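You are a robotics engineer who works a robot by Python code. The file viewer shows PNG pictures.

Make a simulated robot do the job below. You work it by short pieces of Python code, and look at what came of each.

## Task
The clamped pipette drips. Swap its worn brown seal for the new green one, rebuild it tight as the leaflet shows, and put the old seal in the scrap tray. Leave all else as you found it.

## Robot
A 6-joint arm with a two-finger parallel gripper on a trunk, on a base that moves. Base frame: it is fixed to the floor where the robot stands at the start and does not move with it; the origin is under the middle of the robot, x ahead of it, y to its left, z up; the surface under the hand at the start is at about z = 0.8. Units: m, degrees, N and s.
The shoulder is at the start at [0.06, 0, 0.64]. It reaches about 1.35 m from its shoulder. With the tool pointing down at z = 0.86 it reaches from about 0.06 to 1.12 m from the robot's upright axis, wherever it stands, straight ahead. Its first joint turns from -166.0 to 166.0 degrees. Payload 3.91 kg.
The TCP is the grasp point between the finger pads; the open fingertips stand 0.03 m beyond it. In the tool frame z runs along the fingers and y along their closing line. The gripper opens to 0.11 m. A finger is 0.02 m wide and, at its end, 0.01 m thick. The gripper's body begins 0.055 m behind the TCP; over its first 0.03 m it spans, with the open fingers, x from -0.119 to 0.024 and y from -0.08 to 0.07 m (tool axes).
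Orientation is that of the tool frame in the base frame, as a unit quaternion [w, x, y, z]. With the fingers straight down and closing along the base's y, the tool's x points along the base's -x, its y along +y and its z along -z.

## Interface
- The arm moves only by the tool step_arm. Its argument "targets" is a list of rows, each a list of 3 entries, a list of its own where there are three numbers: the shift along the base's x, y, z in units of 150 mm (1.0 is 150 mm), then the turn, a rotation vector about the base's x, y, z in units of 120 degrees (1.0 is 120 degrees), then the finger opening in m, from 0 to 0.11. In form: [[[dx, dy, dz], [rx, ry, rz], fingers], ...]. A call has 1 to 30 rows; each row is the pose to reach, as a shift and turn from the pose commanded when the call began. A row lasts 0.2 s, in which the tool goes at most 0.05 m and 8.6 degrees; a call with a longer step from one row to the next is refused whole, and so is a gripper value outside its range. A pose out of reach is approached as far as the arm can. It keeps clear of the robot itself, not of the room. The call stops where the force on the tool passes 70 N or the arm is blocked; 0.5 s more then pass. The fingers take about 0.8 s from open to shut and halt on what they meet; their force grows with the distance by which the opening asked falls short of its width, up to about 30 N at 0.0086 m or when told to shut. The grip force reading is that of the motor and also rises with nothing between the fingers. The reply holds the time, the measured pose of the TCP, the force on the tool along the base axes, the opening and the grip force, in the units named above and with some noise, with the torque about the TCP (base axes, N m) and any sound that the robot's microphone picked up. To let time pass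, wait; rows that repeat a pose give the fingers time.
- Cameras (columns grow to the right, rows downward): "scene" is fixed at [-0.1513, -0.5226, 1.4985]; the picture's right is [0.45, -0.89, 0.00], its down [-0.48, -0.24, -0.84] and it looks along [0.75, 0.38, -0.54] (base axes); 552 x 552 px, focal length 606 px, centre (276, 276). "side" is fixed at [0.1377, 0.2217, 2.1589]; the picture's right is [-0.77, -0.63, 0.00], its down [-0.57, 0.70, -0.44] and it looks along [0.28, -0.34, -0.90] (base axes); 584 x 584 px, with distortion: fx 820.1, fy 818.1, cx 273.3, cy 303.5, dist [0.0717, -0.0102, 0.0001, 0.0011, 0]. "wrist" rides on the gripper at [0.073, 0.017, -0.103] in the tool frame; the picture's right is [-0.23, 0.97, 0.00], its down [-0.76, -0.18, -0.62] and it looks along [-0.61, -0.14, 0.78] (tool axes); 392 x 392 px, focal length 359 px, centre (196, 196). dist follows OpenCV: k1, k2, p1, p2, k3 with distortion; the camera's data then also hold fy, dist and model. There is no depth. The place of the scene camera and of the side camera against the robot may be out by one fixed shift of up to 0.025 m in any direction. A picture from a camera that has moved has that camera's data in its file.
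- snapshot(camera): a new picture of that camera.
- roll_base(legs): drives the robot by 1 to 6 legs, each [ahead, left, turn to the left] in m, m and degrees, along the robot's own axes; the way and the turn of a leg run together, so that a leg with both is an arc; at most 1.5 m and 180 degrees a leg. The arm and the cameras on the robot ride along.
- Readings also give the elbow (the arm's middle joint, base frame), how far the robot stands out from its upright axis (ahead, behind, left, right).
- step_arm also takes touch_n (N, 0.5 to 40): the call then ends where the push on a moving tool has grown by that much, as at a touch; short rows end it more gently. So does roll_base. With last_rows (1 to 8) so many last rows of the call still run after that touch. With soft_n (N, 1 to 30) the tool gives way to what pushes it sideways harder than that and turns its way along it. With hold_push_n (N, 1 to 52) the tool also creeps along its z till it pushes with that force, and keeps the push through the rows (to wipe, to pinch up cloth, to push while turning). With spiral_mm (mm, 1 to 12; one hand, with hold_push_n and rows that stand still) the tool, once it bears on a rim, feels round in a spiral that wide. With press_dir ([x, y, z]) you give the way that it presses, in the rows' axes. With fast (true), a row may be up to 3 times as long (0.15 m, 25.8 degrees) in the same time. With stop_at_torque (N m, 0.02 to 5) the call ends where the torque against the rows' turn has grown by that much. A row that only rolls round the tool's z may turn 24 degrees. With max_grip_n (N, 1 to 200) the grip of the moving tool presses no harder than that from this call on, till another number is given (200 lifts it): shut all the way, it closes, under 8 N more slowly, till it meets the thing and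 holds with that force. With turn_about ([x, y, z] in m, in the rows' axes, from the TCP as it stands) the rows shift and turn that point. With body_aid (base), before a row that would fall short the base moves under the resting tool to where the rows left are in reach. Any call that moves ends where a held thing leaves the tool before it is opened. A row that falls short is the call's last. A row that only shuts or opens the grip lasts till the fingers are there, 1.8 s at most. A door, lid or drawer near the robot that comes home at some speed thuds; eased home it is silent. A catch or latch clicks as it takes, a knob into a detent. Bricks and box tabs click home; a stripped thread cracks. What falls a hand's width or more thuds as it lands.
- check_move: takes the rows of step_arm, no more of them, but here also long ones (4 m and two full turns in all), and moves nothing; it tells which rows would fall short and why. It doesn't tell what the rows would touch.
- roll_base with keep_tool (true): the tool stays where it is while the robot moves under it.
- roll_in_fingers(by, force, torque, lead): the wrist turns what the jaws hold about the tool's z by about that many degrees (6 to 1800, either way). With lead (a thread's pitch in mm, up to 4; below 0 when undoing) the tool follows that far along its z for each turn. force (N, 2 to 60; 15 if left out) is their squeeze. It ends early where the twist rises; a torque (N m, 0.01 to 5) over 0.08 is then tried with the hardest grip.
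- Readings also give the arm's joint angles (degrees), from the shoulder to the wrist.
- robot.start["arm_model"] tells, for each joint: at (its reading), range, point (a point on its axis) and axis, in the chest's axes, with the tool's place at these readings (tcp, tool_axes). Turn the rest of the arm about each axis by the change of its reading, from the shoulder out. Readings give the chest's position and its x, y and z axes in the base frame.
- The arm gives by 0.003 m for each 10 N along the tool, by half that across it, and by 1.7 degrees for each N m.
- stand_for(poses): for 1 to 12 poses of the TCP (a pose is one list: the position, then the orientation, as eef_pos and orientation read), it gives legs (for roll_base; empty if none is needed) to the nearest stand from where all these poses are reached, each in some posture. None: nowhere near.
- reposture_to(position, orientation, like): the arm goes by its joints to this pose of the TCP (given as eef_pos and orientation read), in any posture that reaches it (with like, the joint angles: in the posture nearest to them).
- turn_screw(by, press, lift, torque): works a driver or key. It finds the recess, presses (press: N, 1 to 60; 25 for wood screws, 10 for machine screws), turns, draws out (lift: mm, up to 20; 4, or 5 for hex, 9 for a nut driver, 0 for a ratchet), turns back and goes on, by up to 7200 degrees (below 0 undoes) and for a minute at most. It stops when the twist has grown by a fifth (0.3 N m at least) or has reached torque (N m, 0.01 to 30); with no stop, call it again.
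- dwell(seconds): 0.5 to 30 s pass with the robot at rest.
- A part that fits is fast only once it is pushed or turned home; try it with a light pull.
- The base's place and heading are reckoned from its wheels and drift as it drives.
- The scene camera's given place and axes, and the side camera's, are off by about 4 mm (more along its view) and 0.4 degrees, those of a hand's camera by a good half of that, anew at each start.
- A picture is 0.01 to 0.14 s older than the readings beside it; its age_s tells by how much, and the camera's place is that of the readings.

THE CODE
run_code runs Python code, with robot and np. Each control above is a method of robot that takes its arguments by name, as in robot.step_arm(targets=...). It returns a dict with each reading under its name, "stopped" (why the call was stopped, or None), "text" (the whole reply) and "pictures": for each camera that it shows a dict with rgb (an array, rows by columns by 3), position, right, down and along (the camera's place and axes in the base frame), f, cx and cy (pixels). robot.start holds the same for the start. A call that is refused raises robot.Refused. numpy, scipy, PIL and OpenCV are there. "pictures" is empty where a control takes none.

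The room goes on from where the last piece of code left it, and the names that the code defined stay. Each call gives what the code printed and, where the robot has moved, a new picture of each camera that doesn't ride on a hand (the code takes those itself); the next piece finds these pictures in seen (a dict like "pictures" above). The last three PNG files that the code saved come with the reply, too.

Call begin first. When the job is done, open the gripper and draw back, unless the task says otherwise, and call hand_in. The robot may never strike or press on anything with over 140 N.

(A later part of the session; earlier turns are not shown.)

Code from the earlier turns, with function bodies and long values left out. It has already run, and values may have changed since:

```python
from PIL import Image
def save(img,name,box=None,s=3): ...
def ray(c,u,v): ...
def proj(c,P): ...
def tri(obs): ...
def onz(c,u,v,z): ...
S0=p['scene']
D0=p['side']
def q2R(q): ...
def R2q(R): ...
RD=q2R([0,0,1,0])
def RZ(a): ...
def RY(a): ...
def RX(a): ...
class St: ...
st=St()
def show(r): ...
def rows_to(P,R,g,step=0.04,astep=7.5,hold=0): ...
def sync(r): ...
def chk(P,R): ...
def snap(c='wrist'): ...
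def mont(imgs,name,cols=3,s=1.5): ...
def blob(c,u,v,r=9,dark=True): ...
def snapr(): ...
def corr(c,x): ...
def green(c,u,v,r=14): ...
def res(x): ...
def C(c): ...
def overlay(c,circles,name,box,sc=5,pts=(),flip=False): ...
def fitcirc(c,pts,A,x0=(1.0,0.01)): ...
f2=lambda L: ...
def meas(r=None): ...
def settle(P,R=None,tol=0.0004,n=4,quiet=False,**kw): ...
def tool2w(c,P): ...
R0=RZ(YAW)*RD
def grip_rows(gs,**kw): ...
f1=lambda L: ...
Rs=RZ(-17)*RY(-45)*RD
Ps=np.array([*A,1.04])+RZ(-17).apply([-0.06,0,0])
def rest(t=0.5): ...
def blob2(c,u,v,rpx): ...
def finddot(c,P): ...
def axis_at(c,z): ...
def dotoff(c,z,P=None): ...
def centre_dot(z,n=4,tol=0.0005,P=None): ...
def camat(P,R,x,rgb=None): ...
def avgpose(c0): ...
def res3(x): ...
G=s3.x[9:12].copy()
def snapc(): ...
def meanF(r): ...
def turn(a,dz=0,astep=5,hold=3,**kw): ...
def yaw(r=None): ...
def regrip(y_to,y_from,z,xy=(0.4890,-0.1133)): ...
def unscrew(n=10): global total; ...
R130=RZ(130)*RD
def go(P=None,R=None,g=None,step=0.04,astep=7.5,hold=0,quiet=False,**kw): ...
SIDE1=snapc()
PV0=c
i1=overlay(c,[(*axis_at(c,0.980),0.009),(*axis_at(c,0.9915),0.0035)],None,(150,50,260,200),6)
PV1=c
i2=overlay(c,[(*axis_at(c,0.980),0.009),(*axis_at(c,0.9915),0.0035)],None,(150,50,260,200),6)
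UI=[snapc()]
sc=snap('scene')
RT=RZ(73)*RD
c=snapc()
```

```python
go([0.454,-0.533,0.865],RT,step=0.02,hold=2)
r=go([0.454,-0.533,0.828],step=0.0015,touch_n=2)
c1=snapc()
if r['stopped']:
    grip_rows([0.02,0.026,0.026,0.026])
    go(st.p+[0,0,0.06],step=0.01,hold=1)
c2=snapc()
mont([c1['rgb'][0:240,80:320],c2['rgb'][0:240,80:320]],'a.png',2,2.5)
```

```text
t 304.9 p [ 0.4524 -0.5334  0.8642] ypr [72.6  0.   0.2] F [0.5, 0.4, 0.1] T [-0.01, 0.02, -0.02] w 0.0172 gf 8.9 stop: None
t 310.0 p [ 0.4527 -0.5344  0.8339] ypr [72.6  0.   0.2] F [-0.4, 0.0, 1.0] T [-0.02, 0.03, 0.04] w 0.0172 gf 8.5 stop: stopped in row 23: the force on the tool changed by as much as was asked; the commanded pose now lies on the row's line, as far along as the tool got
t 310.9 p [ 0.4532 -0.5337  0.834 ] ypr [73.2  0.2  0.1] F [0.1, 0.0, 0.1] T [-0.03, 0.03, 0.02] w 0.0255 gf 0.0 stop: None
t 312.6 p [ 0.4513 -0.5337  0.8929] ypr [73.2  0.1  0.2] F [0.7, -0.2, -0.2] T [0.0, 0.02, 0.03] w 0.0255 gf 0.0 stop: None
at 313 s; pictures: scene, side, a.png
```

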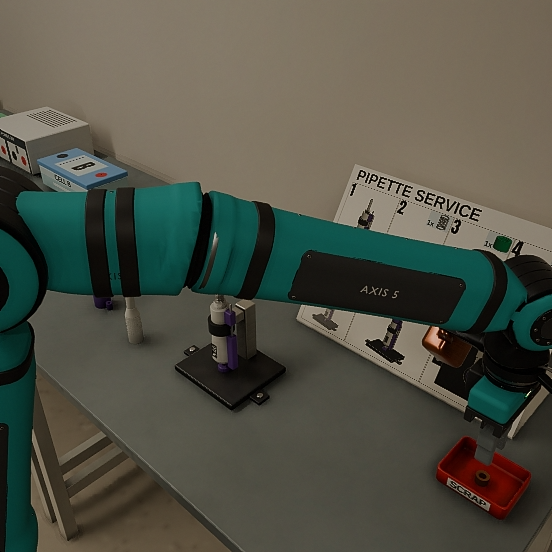

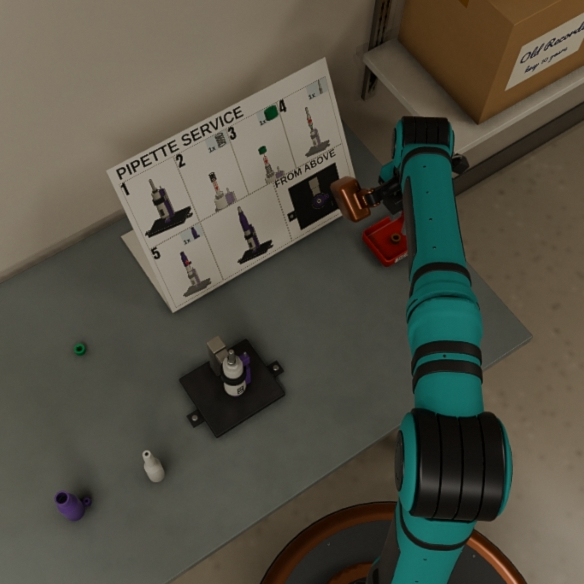

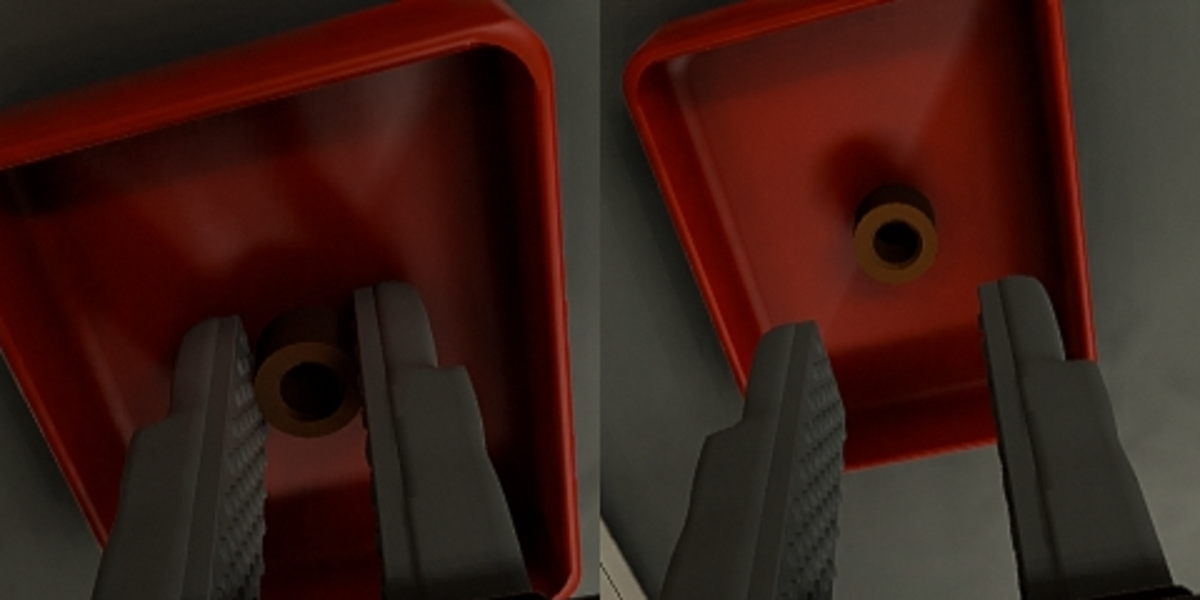

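```python
print(onz(D0,0,283,0.82),onz(D0,120,225,0.82),onz(S0,200,197,0.82))
go([0.44,-0.52,1.10],RT,step=0.03,quiet=True)
go([0.43,-0.30,1.12],RZ(30)*RD,quiet=True)
go([0.55,-0.02,1.12],R0,quiet=True)
go([G[0],G[1],1.05],R0,g=0.036,quiet=True)
go([G[0],G[1],0.88],R0,step=0.025,hold=3);rest()
c=snapc();GV0=c
overlay(c,[(*axis_at(c,0.813),0.009)],'a.png',(150,50,260,200),6);print(c['tcp'])
```

```text
[0.9604 0.0041 0.82  ] [ 0.8785 -0.2236  0.82  ] [1.04   0.3025 0.82  ]
t 323.5 p [0.7504 0.001  0.8782] ypr [-17.    0.1   0.1] F [0.5, 1.1, 0.0] T [-0.04, 0.01, 0.02] w 0.0357 gf 0.2 stop: None
[0.7503 0.0011 0.8792]
at 324 s; pictures: scene, side, a.png
```

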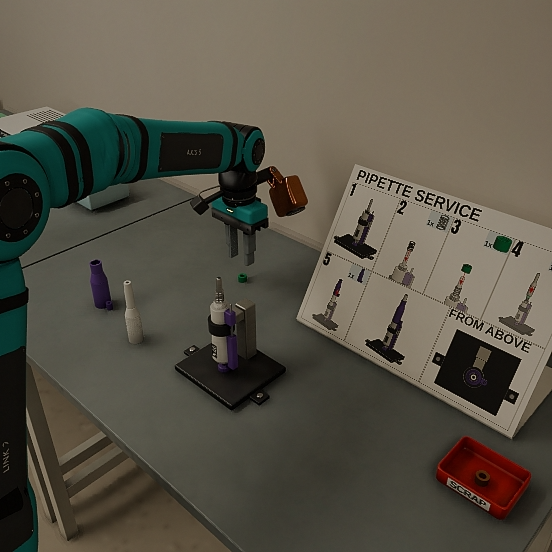

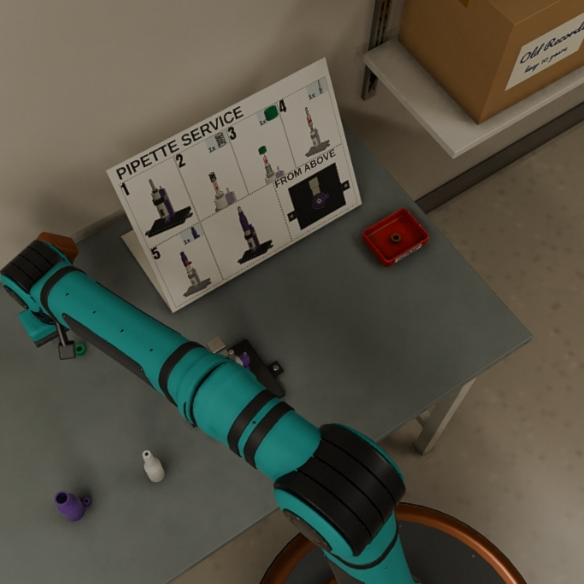

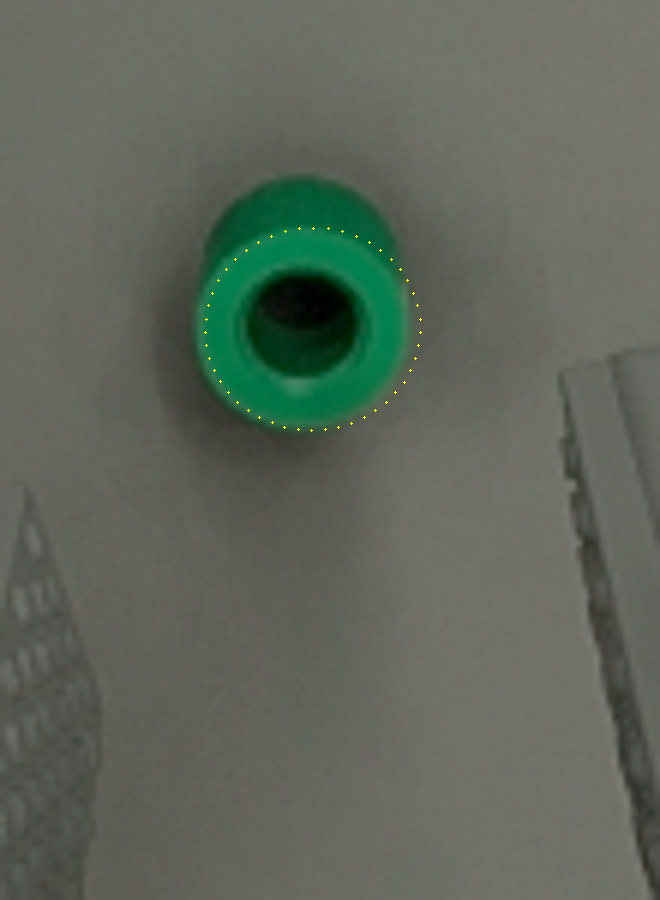

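```python
go([G[0]-0.0003,G[1]-0.0008,0.845],R0,step=0.008,hold=1)
go([G[0]-0.0003,G[1]-0.0008,0.8328],R0,step=0.002,hold=3,touch_n=3);rest()
c=snapc();GV1=c
overlay(c,[(*axis_at(c,0.812),0.009)],'a.png',(150,70,260,200),6);print(c['tcp'])
```

```text
t 325.4 p [ 0.7501 -0.0012  0.8461] ypr [-17.    0.1   0.1] F [0.4, 0.1, -0.5] T [0.0, 0.0, -0.01] w 0.0357 gf 0.2 stop: None
t 327.6 p [0.7501 0.0006 0.8338] ypr [-17.    0.1   0.1] F [0.1, -0.4, 0.3] T [-0.02, 0.01, -0.01] w 0.0357 gf 0.0 stop: None
[ 0.7497 -0.      0.8339]
at 328 s; pictures: scene, side, a.png
```

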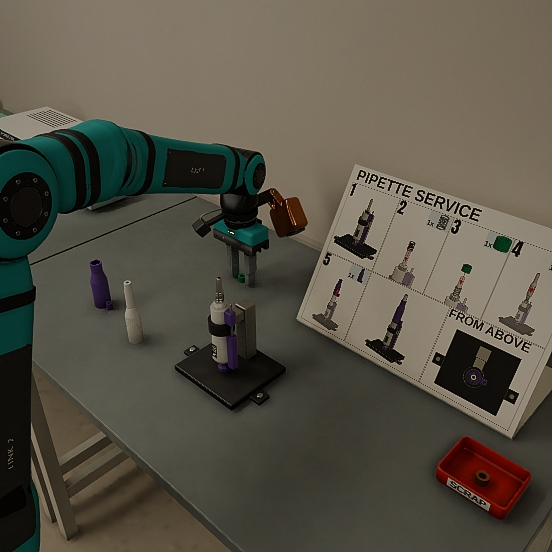

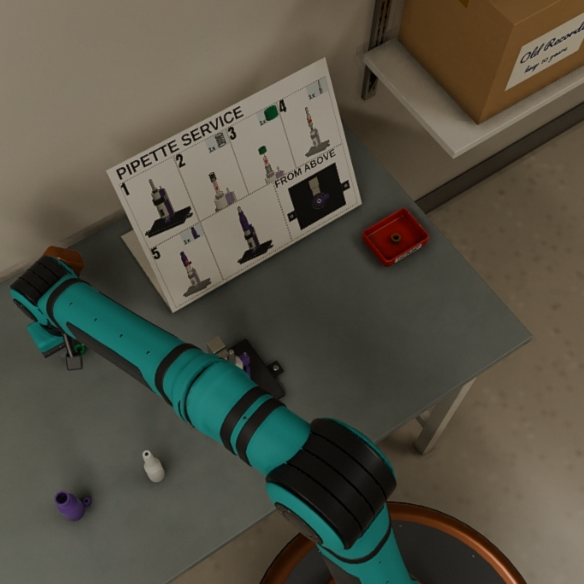

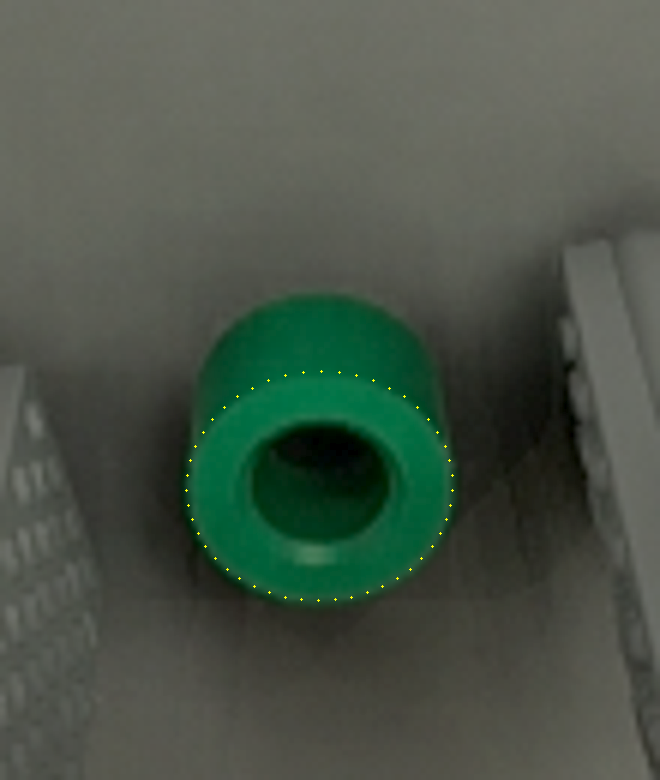

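```python
grip_rows([0.024,0.0,0,0,0,0,0],max_grip_n=15)
c1=snapc()
go(st.p+[0,0,0.02],step=0.004,hold=1);c2=snapc()
go([G[0],G[1],1.07],R0,step=0.03,quiet=True)
go([0.4885,-0.1138,1.07],R0,step=0.03,quiet=True)
go([0.4885,-0.1138,1.049],step=0.005,hold=3);rest();show(st.r)
c3=snapc()
ims=[overlay(c,[(*axis_at(c,c['tcp'][2]-0.0215),0.009)],None,(160,50,250,190),5) for c in (c1,c2)]
ims.append(overlay(c3,[(*axis_at(c3,c3['tcp'][2]-0.0215),0.009),(*axis_at(c3,0.9915),0.0035)],None,(160,50,250,190),5))
Image.fromarray(np.hstack(ims)).save('a.png');print(c3['tcp'])
```

```text
t 330.3 p [ 0.7493 -0.0024  0.8341] ypr [-17.    0.2  -0. ] F [-1.0, 0.4, 0.2] T [-0.02, 0.02, 0.04] w 0.0172 gf 14.2 stop: None
t 331.9 p [0.7484 0.0007 0.8532] ypr [-17.    0.3  -0.1] F [0.6, 0.1, 1.3] T [0.02, 0.0, 0.0] w 0.0172 gf 14.1 stop: None
t 338.1 p [ 0.4881 -0.1133  1.049 ] ypr [-17.    0.2   0.1] F [-0.2, 0.8, -0.6] T [-0.02, 0.04, 0.01] w 0.0172 gf 14.1 stop: None
t 338.6 p [ 0.4882 -0.1133  1.049 ] ypr [-17.    0.4   0.1] F [1.2, -1.0, -0.2] T [0.0, 0.01, -0.03] w 0.0172 gf 13.9 stop: None
[ 0.4878 -0.1135  1.0493]
at 339 s; pictures: scene, side, a.png
```

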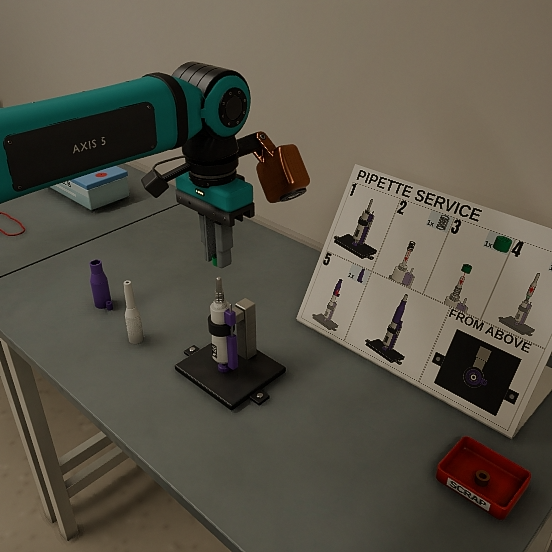

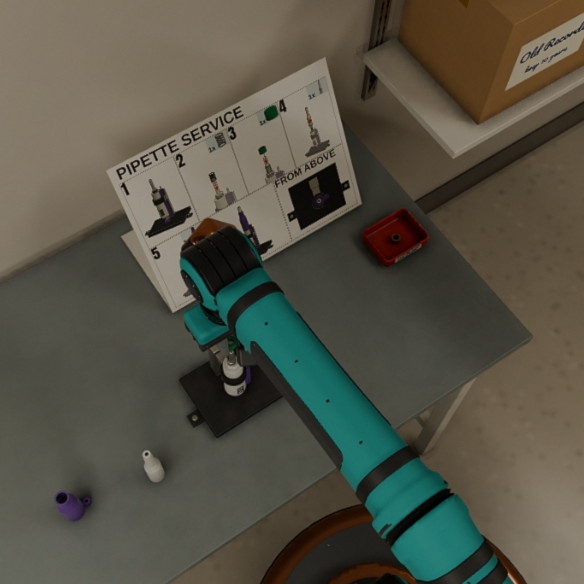

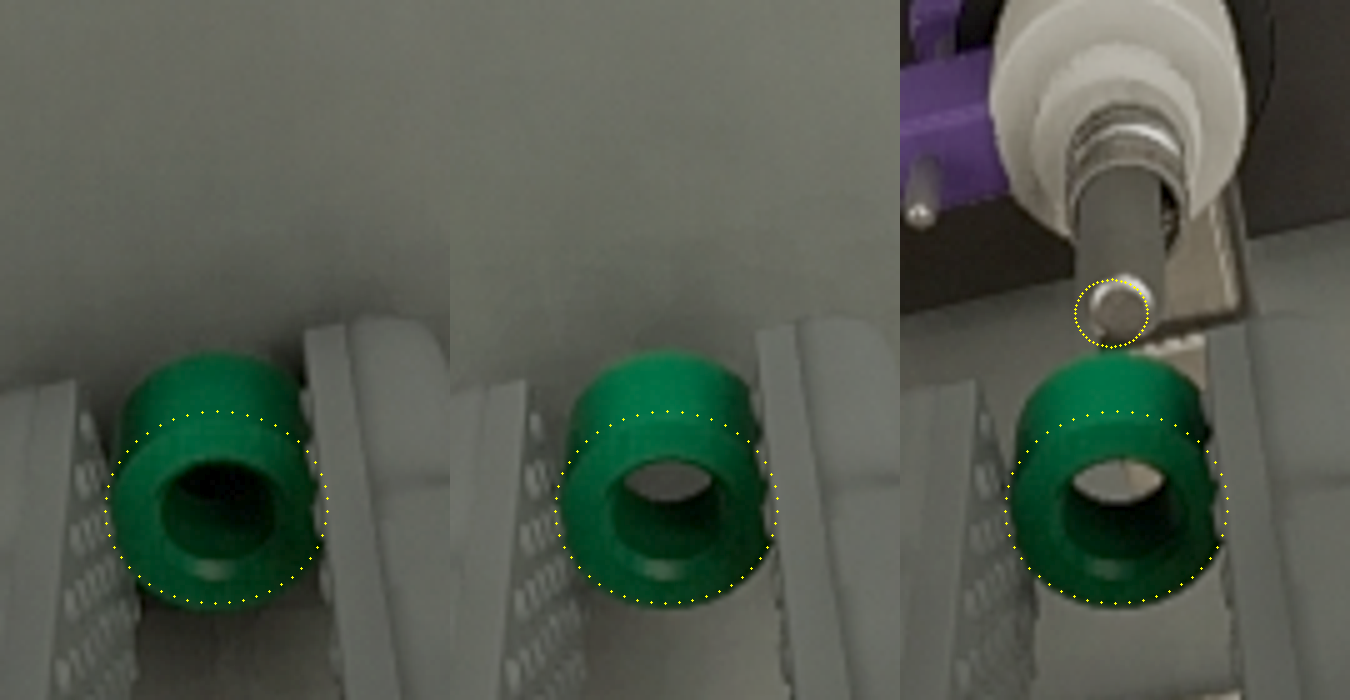

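```python
def tshift(dx,dy): # in tool axes, to base xy
    v=st.R.apply([dx,dy,0]);return np.array([v[0],v[1],0])
go(st.p+tshift(0.0003,0.0007)+[0,0,-0.02],step=0.004,hold=3,touch_n=3);rest()
def viewbody(name='a.png'):
    c=snapc()
    overlay(c,[(*axis_at(c,0.9405),0.0155),(*axis_at(c,0.9505),0.0095),(*axis_at(c,0.975),0.0046),(*axis_at(c,c['tcp'][2]-0.0215),0.009)],name,(150,40,260,190),7);print(c['tcp'],st.p);return c
c=viewbody()
overlay(PV1,[(*axis_at(PV1,0.9405),0.0155),(*axis_at(PV1,0.9505),0.0095)],'b.png',(150,40,260,190),7);
```

```text
t 340.6 p [ 0.4882 -0.1138  1.0309] ypr [-17.    0.2   0.1] F [-0.8, 0.4, 0.3] T [0.03, 0.02, 0.01] w 0.0172 gf 14.1 stop: None
[ 0.4882 -0.1133  1.0307] [ 0.4884 -0.113   1.029 ]
at 341 s; pictures: scene, side, a.png, b.png
```

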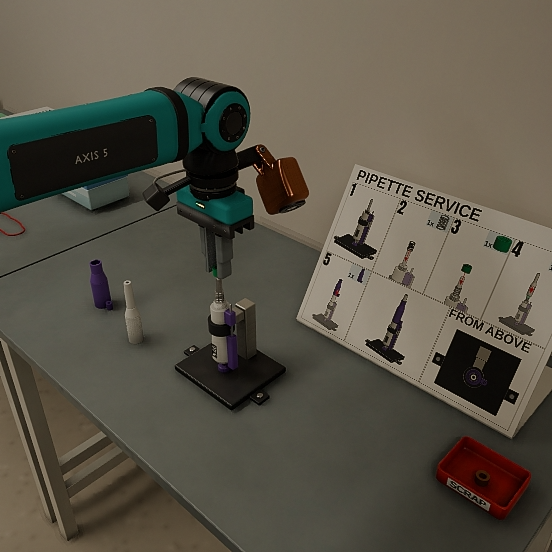

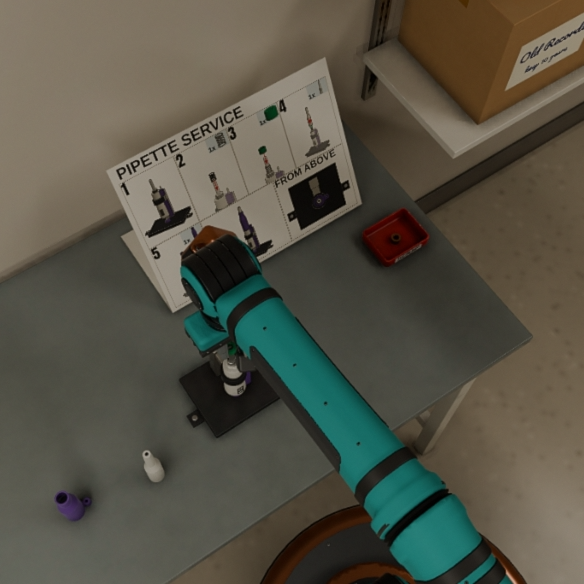

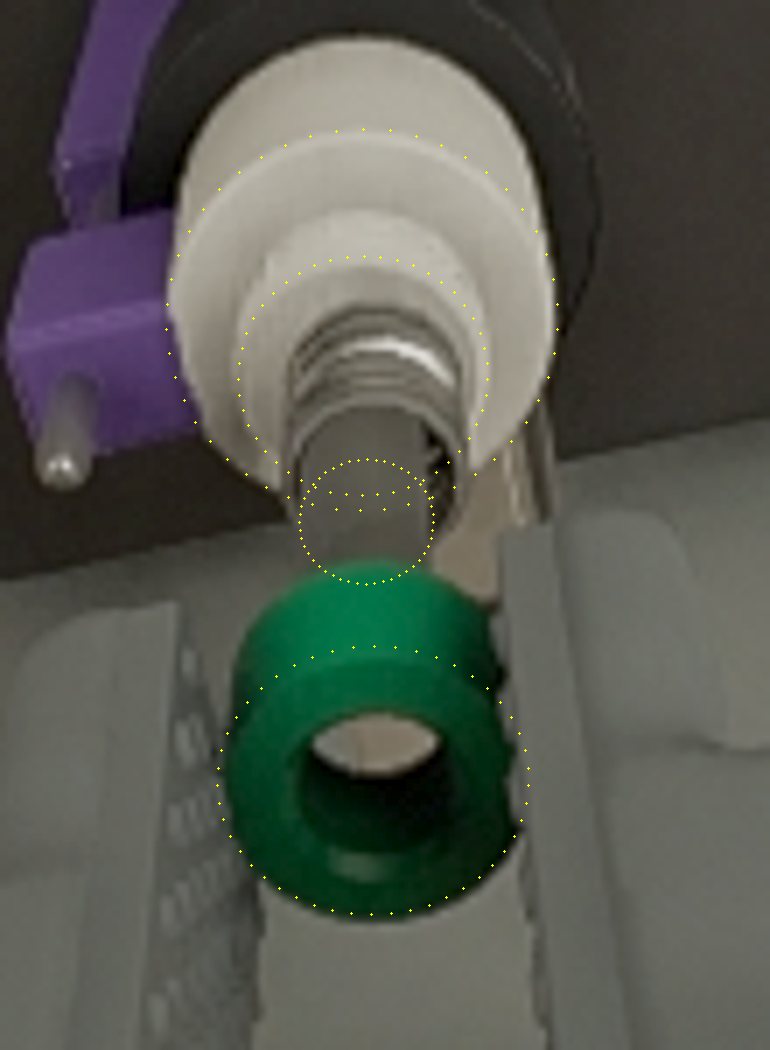

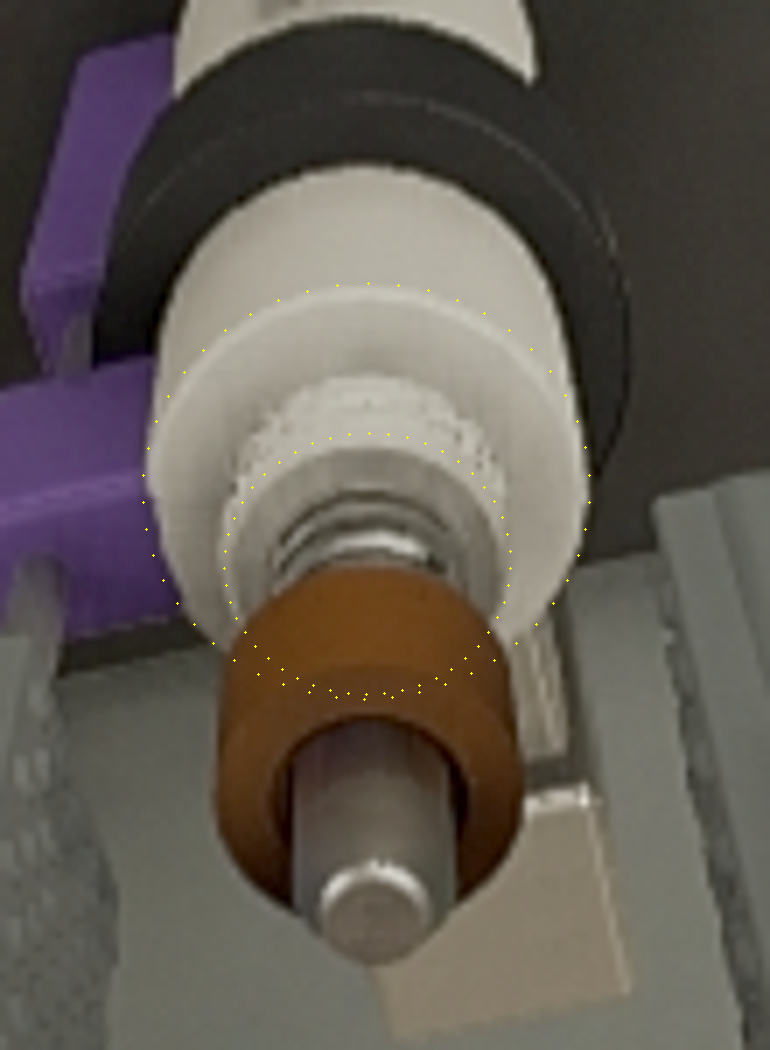

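```python
r=go(st.p+tshift(0.0002,0)+[0,0,-0.017],step=0.001,hold=2,touch_n=4);print(meanF(r))
c=viewbody()
```

```text
t 345.3 p [ 0.4877 -0.1131  1.0121] ypr [-17.    0.3  -0.1] F [-2.1, -1.2, 0.7] T [-0.08, 0.07, 0.01] w 0.0172 gf 13.9 stop: None
[-2.43 -0.91  0.93]
[ 0.4872 -0.1121  1.0125] [ 0.4882 -0.113   1.012 ]
at 345 s; pictures: scene, side, a.png
```

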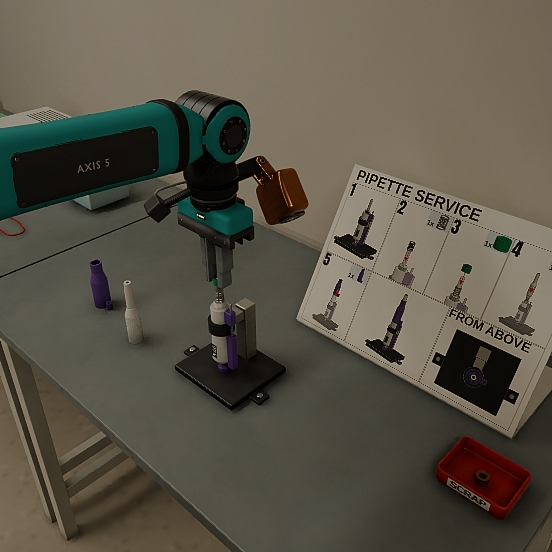

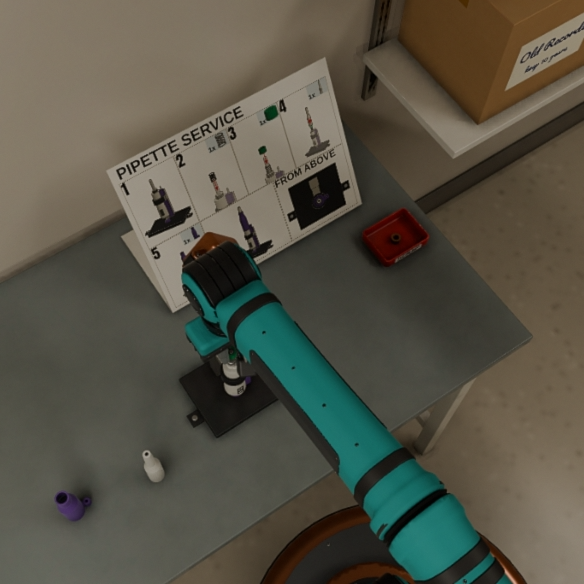

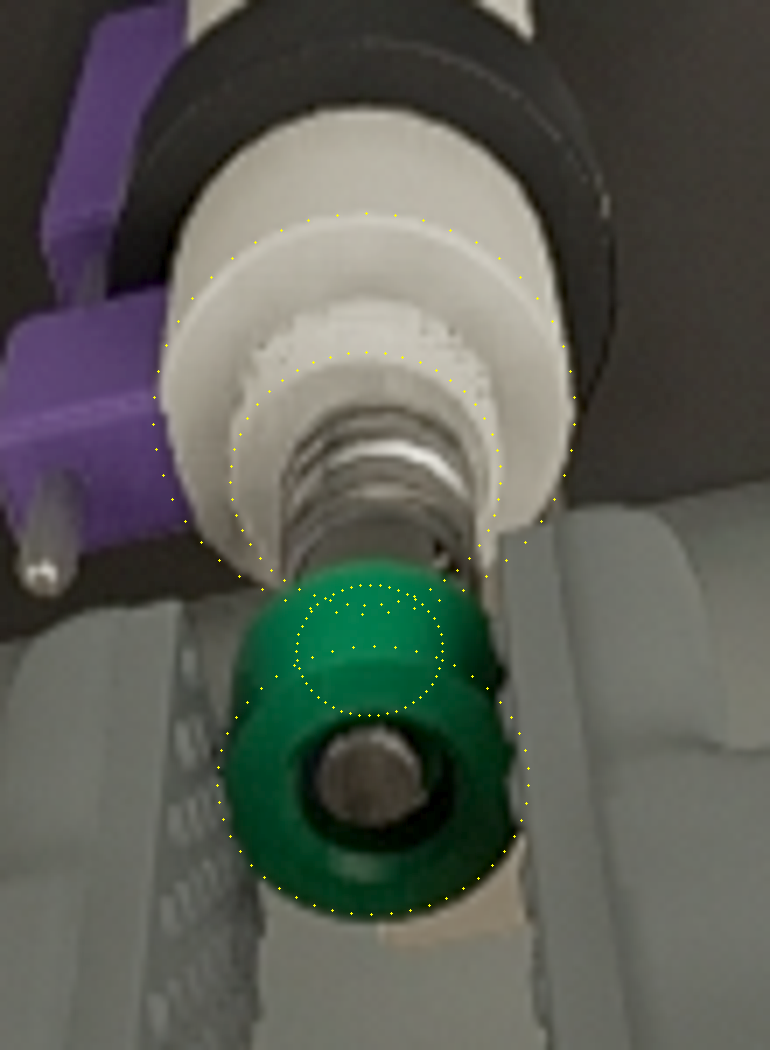

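```python
r=go(st.p+[-0.0003,-0.0002,-0.006],step=0.001,hold=3,touch_n=5);print(meanF(r))
for i in range(5):
    r=go(st.p+[0,0,-0.0015],step=0.00075,hold=3,touch_n=5);print(meanF(r),st.p)
    if r['stopped'] or meanF(r)[2]>3:break
c=viewbody()
```

```text
t 347.5 p [ 0.4875 -0.1141  1.0074] ypr [-16.9   0.2   0.1] F [-0.2, -0.3, -0.2] T [-0.01, 0.01, -0.01] w 0.0172 gf 14.0 stop: None
[ 0.15 -0.09  0.04]
t 348.7 p [ 0.4873 -0.1132  1.0051] ypr [-16.9   0.2   0.1] F [0.0, 0.9, 0.7] T [0.0, 0.0, 0.03] w 0.0172 gf 14.0 stop: None
[ 0.41  0.54 -0.15] [ 0.4879 -0.1132  1.0045]
t 349.9 p [ 0.4867 -0.1126  1.0046] ypr [-16.9   0.2   0.1] F [0.3, 0.2, 0.5] T [0.0, -0.01, -0.01] w 0.0172 gf 14.0 stop: None
[-0.13  0.32  0.23] [ 0.4879 -0.1132  1.003 ]
t 351.1 p [ 0.4869 -0.1137  1.0021] ypr [-16.9   0.2   0.1] F [-0.5, 2.1, 1.1] T [0.08, 0.0, -0.01] w 0.0172 gf 14.1 stop: None
[0.12 1.74 0.52] [ 0.4879 -0.1132  1.0015]
t 352.3 p [ 0.4874 -0.1137  1.0021] ypr [-17.1   0.4   0.1] F [-1.5, 1.7, 1.4] T [0.02, 0.03, -0.01] w 0.0172 gf 14.2 stop: None
[-2.07  2.1   0.91] [ 0.4879 -0.1132  1.    ]
t 353.6 p [ 0.487  -0.113   1.0012] ypr [-17.    0.1  -0. ] F [-0.6, 0.1, 0.9] T [0.0, 0.02, 0.0] w 0.0172 gf 14.0 stop: stopped in row 4: the force on the tool changed by as much as was asked; the commanded pose now lies on the row's line, as far along as the tool got
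[ 0.98 -0.86  4.53] [ 0.4879 -0.1132  1.    ]
[ 0.4866 -0.113   1.0013] [ 0.4879 -0.1132  1.    ]
at 354 s; pictures: scene, side, a.png
```

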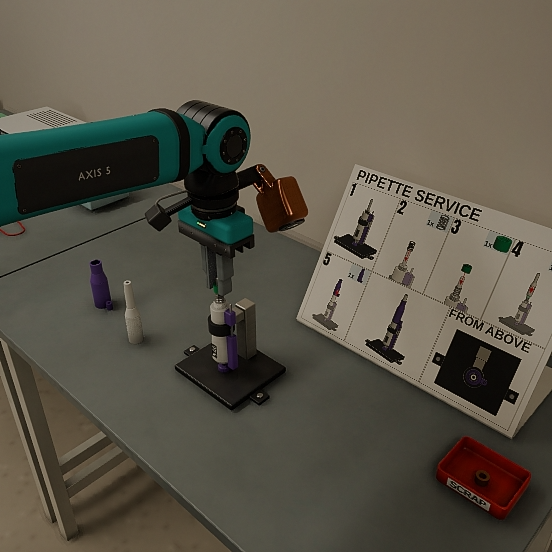

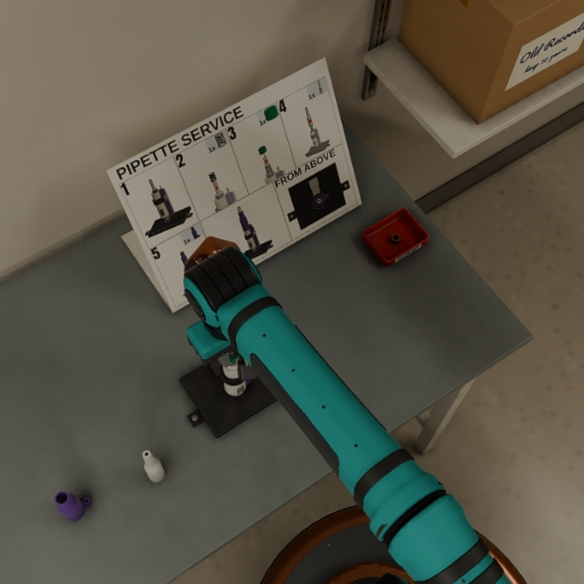

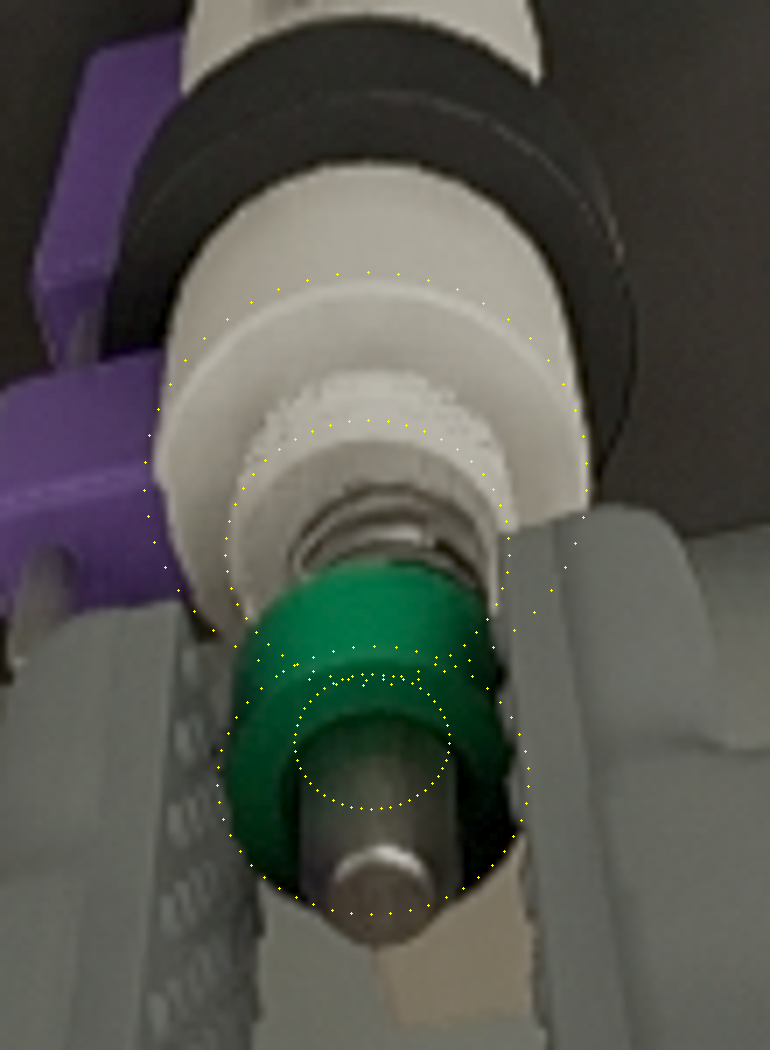

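```python
grip_rows([0.02,0.026,0.034,0.036,0.036],max_grip_n=200)
go([st.p[0],st.p[1],1.08],step=0.01,quiet=True)
go([Ps[0],Ps[1],1.08],R0,g=0.11,quiet=True)
go([Ps[0],Ps[1],1.07],Rs,quiet=True)
go([Ps[0],Ps[1],1.0],Rs,hold=4);rest()
SIDE2=snapc()
Image.fromarray(np.hstack([overlay(c,[],None,(130,40,250,200),6) for c in (SIDE1,SIDE2)])).save('a.png')
```

```text
t 355.6 p [ 0.4872 -0.1141  1.0012] ypr [-17.    0.3   0.3] F [-0.2, -0.1, 0.1] T [0.01, 0.01, 0.01] w 0.0363 gf 0.0 stop: None
t 362.7 p [ 0.4315 -0.0972  1.0003] ypr [-17.  -44.8  -0.1] F [0.4, -0.1, -0.4] T [0.02, -0.02, 0.02] w 0.1097 gf 0.1 stop: None
at 363 s; pictures: scene, side, a.png
```

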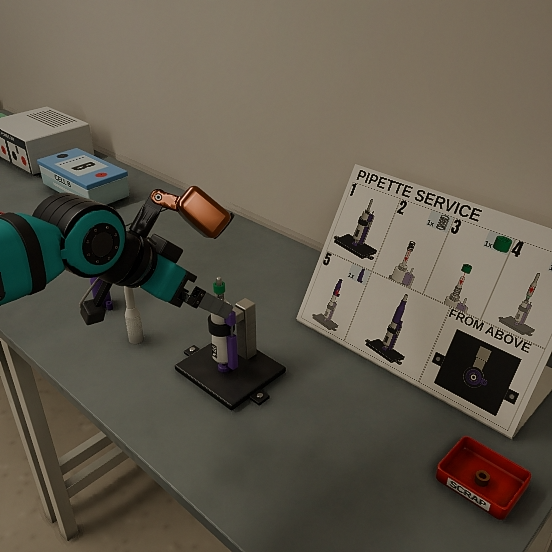

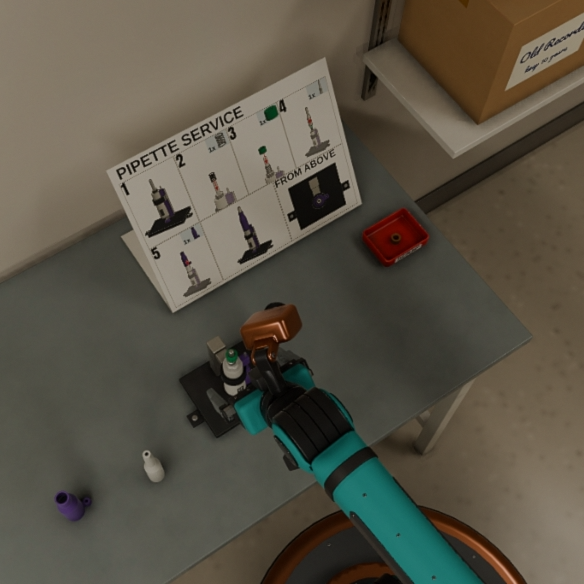

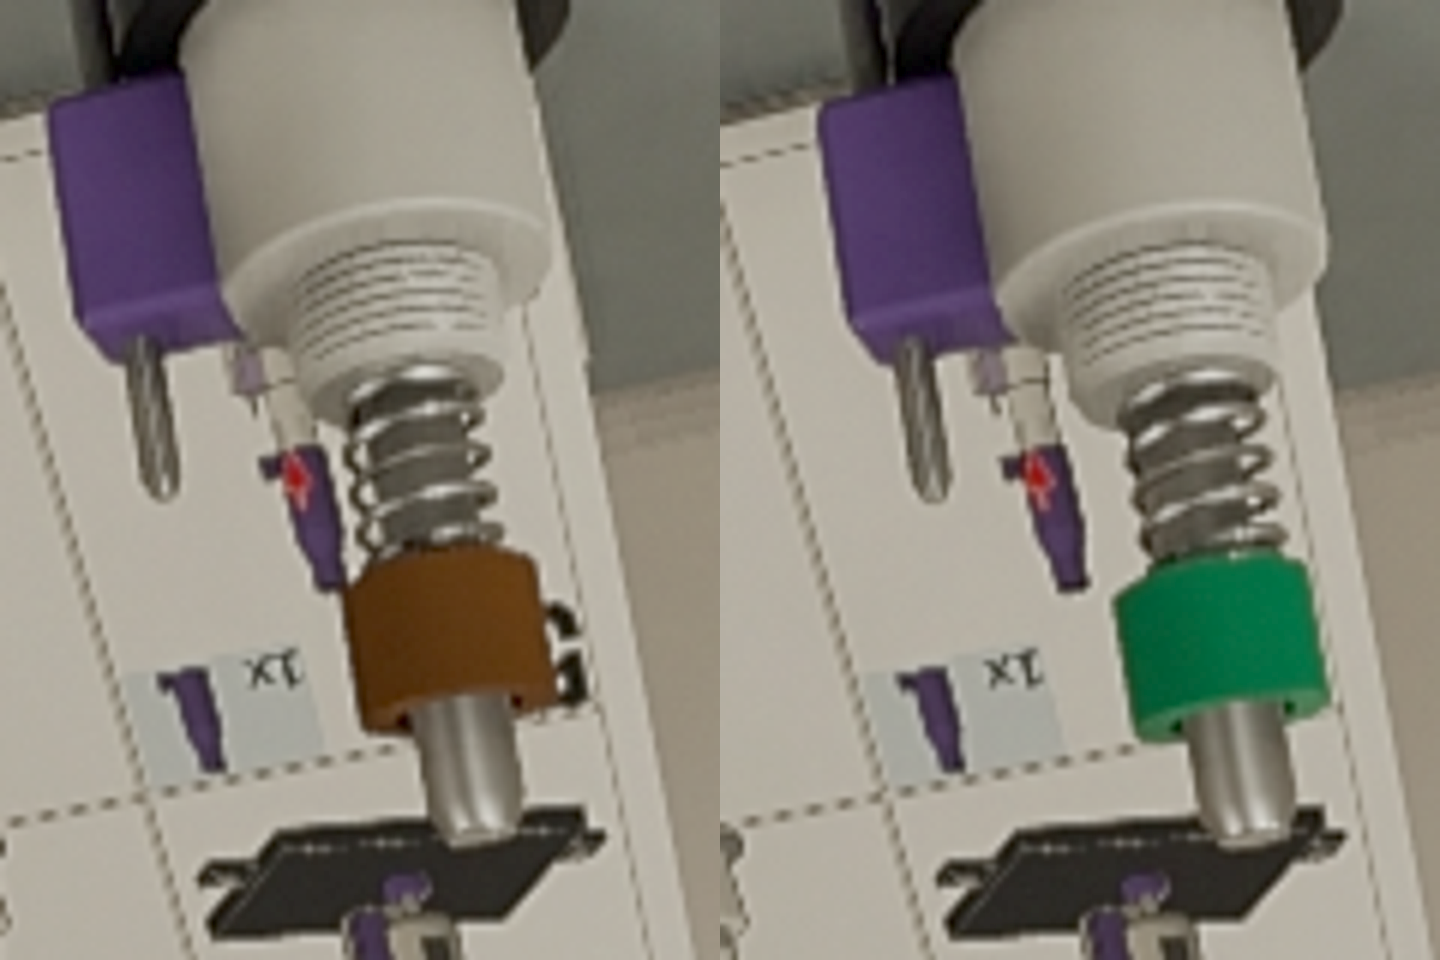

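```python
go([Ps[0],Ps[1],1.08],Rs,quiet=True)
go([Ps[0],Ps[1],1.10],R0,quiet=True)
go([0.50,0.075,1.10],R130,g=0.042,quiet=True)
go([0.50,0.075,0.975],R130,step=0.02,hold=2,quiet=True);rest()
c=snapc();Q,e=dotoff(c,0.9217,[0.4985,0.0745,0.9217]);print(Q,e)
go([0.50+0.7*e[0],0.075+0.7*e[1],0.915],step=0.008,hold=3,touch_n=3);rest()
c=snapc();Q,e=dotoff(c,0.9217,Q);print(Q,e,st.p)
overlay(c,[(*axis_at(c,0.857),0.013),(*axis_at(c,0.9217),0.0062)],'a.png',(140,20,280,240),4);
```

```text
[0.4979 0.075  0.9217] [-0.0005 -0.0003  0.    ]
t 377.0 p [0.4994 0.0745 0.9151] ypr [130.   -0.2   0.2] F [0.2, 0.4, -0.2] T [0.01, 0.02, 0.03] w 0.0419 gf 0.0 stop: None
[0.4984 0.0741 0.9217] [-0.0008 -0.0003  0.    ] [0.4996 0.0748 0.915 ]
at 378 s; pictures: scene, side, a.png
```

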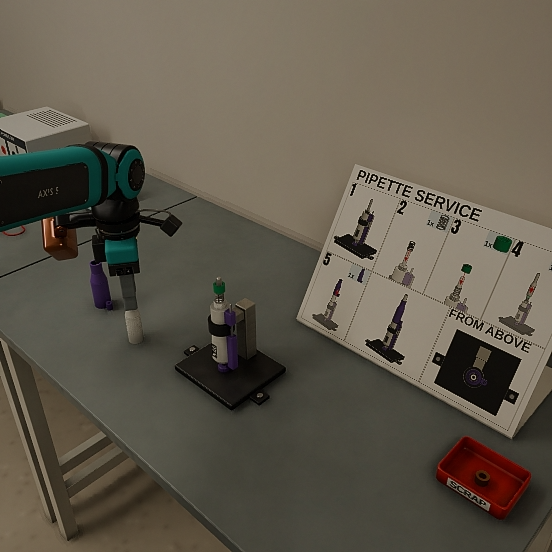

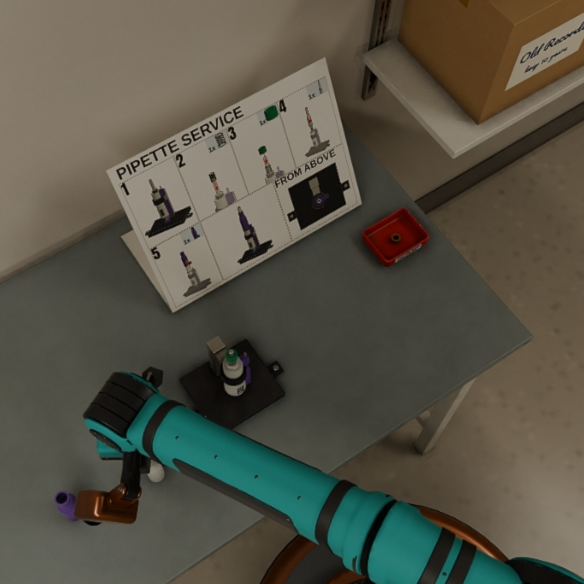

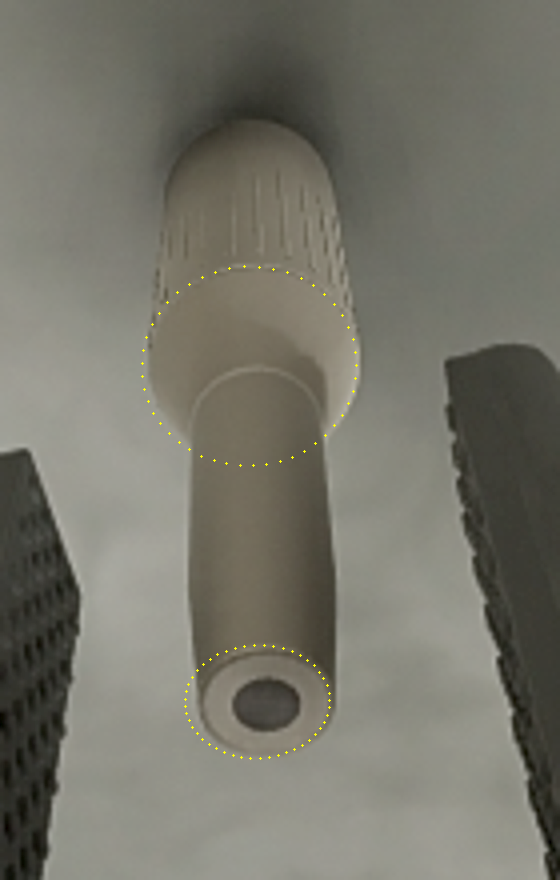

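```python
go([0.4989,0.0745,0.8725],step=0.004,hold=3,touch_n=3);rest()
c1=snapc()
grip_rows([0.036,0.032,0.028,0.024,0.02,0,0,0]);rest()
c2=snapc()
Image.fromarray(np.hstack([overlay(c,[(*axis_at(c,0.857),0.013),(*axis_at(c,0.800),0.013)],None,(140,40,280,240),4) for c in (c1,c2)])).save('a.png');print(c2['tcp'])
```

```text
t 380.5 p [0.4972 0.0751 0.874 ] ypr [130.   -0.2   0.2] F [0.1, 0.4, 0.1] T [0.0, 0.0, -0.01] w 0.0419 gf 0.0 stop: None
t 383.0 p [0.4968 0.0747 0.874 ] ypr [130.1   0.2   0.2] F [0.5, 0.4, 1.5] T [0.04, 0.04, 0.02] w 0.0242 gf 30.0 stop: None
[0.497  0.0748 0.874 ]
at 384 s; pictures: scene, side, a.png
```

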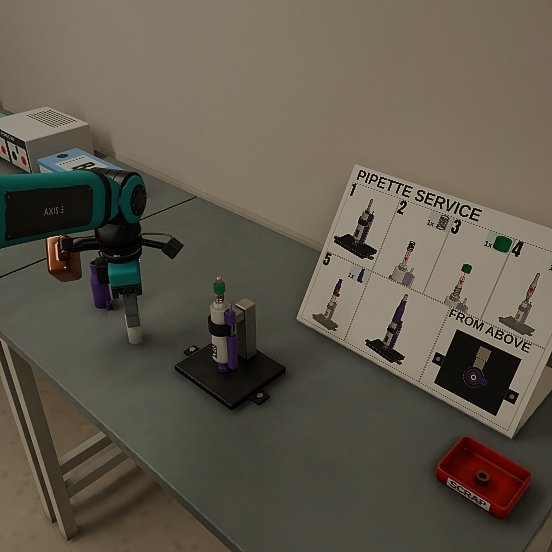

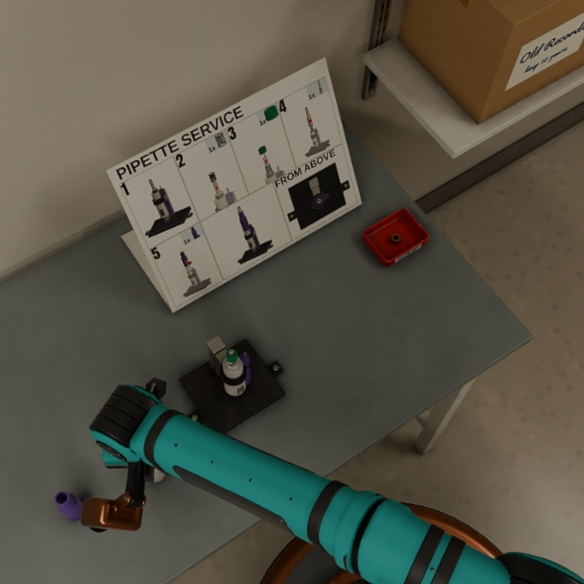

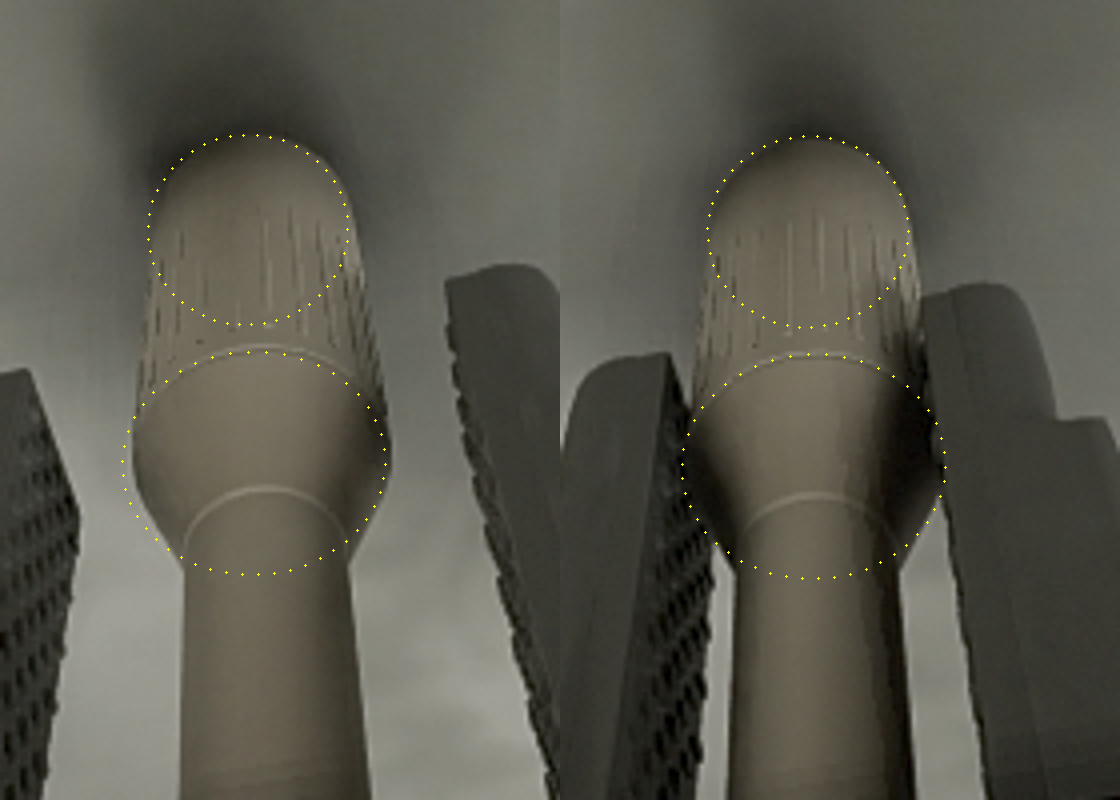

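```python
go(st.p+[0,0,0.02],step=0.005,quiet=True)
go([0.4989,0.0745,1.11],step=0.03,quiet=True)
go([0.4888,-0.1138,1.11],R130,step=0.025,quiet=True)
go([0.4888,-0.1138,1.09],step=0.005,hold=3,quiet=True);rest();show(st.r)
def viewshaft(name='a.png',sc=7):
    c=snapc()
    im=overlay(c,[(*axis_at(c,0.9405),0.0155),(*axis_at(c,0.9505),0.0095),(*axis_at(c,0.9805),0.009),(*axis_at(c,c['tcp'][2]-0.0735),0.013)],name,(150,0,260,130),sc);print(c['tcp'],st.p);return c
c=viewshaft()
```

```text
t 391.1 p [ 0.4874 -0.1151  1.0896] ypr [130.    0.    0.1] F [-0.8, -0.4, -0.6] T [0.03, 0.01, 0.03] w 0.0242 gf 29.4 stop: None
[ 0.4879 -0.1144  1.0895] [ 0.4888 -0.1138  1.09  ]
at 391 s; pictures: scene, side, a.png
```

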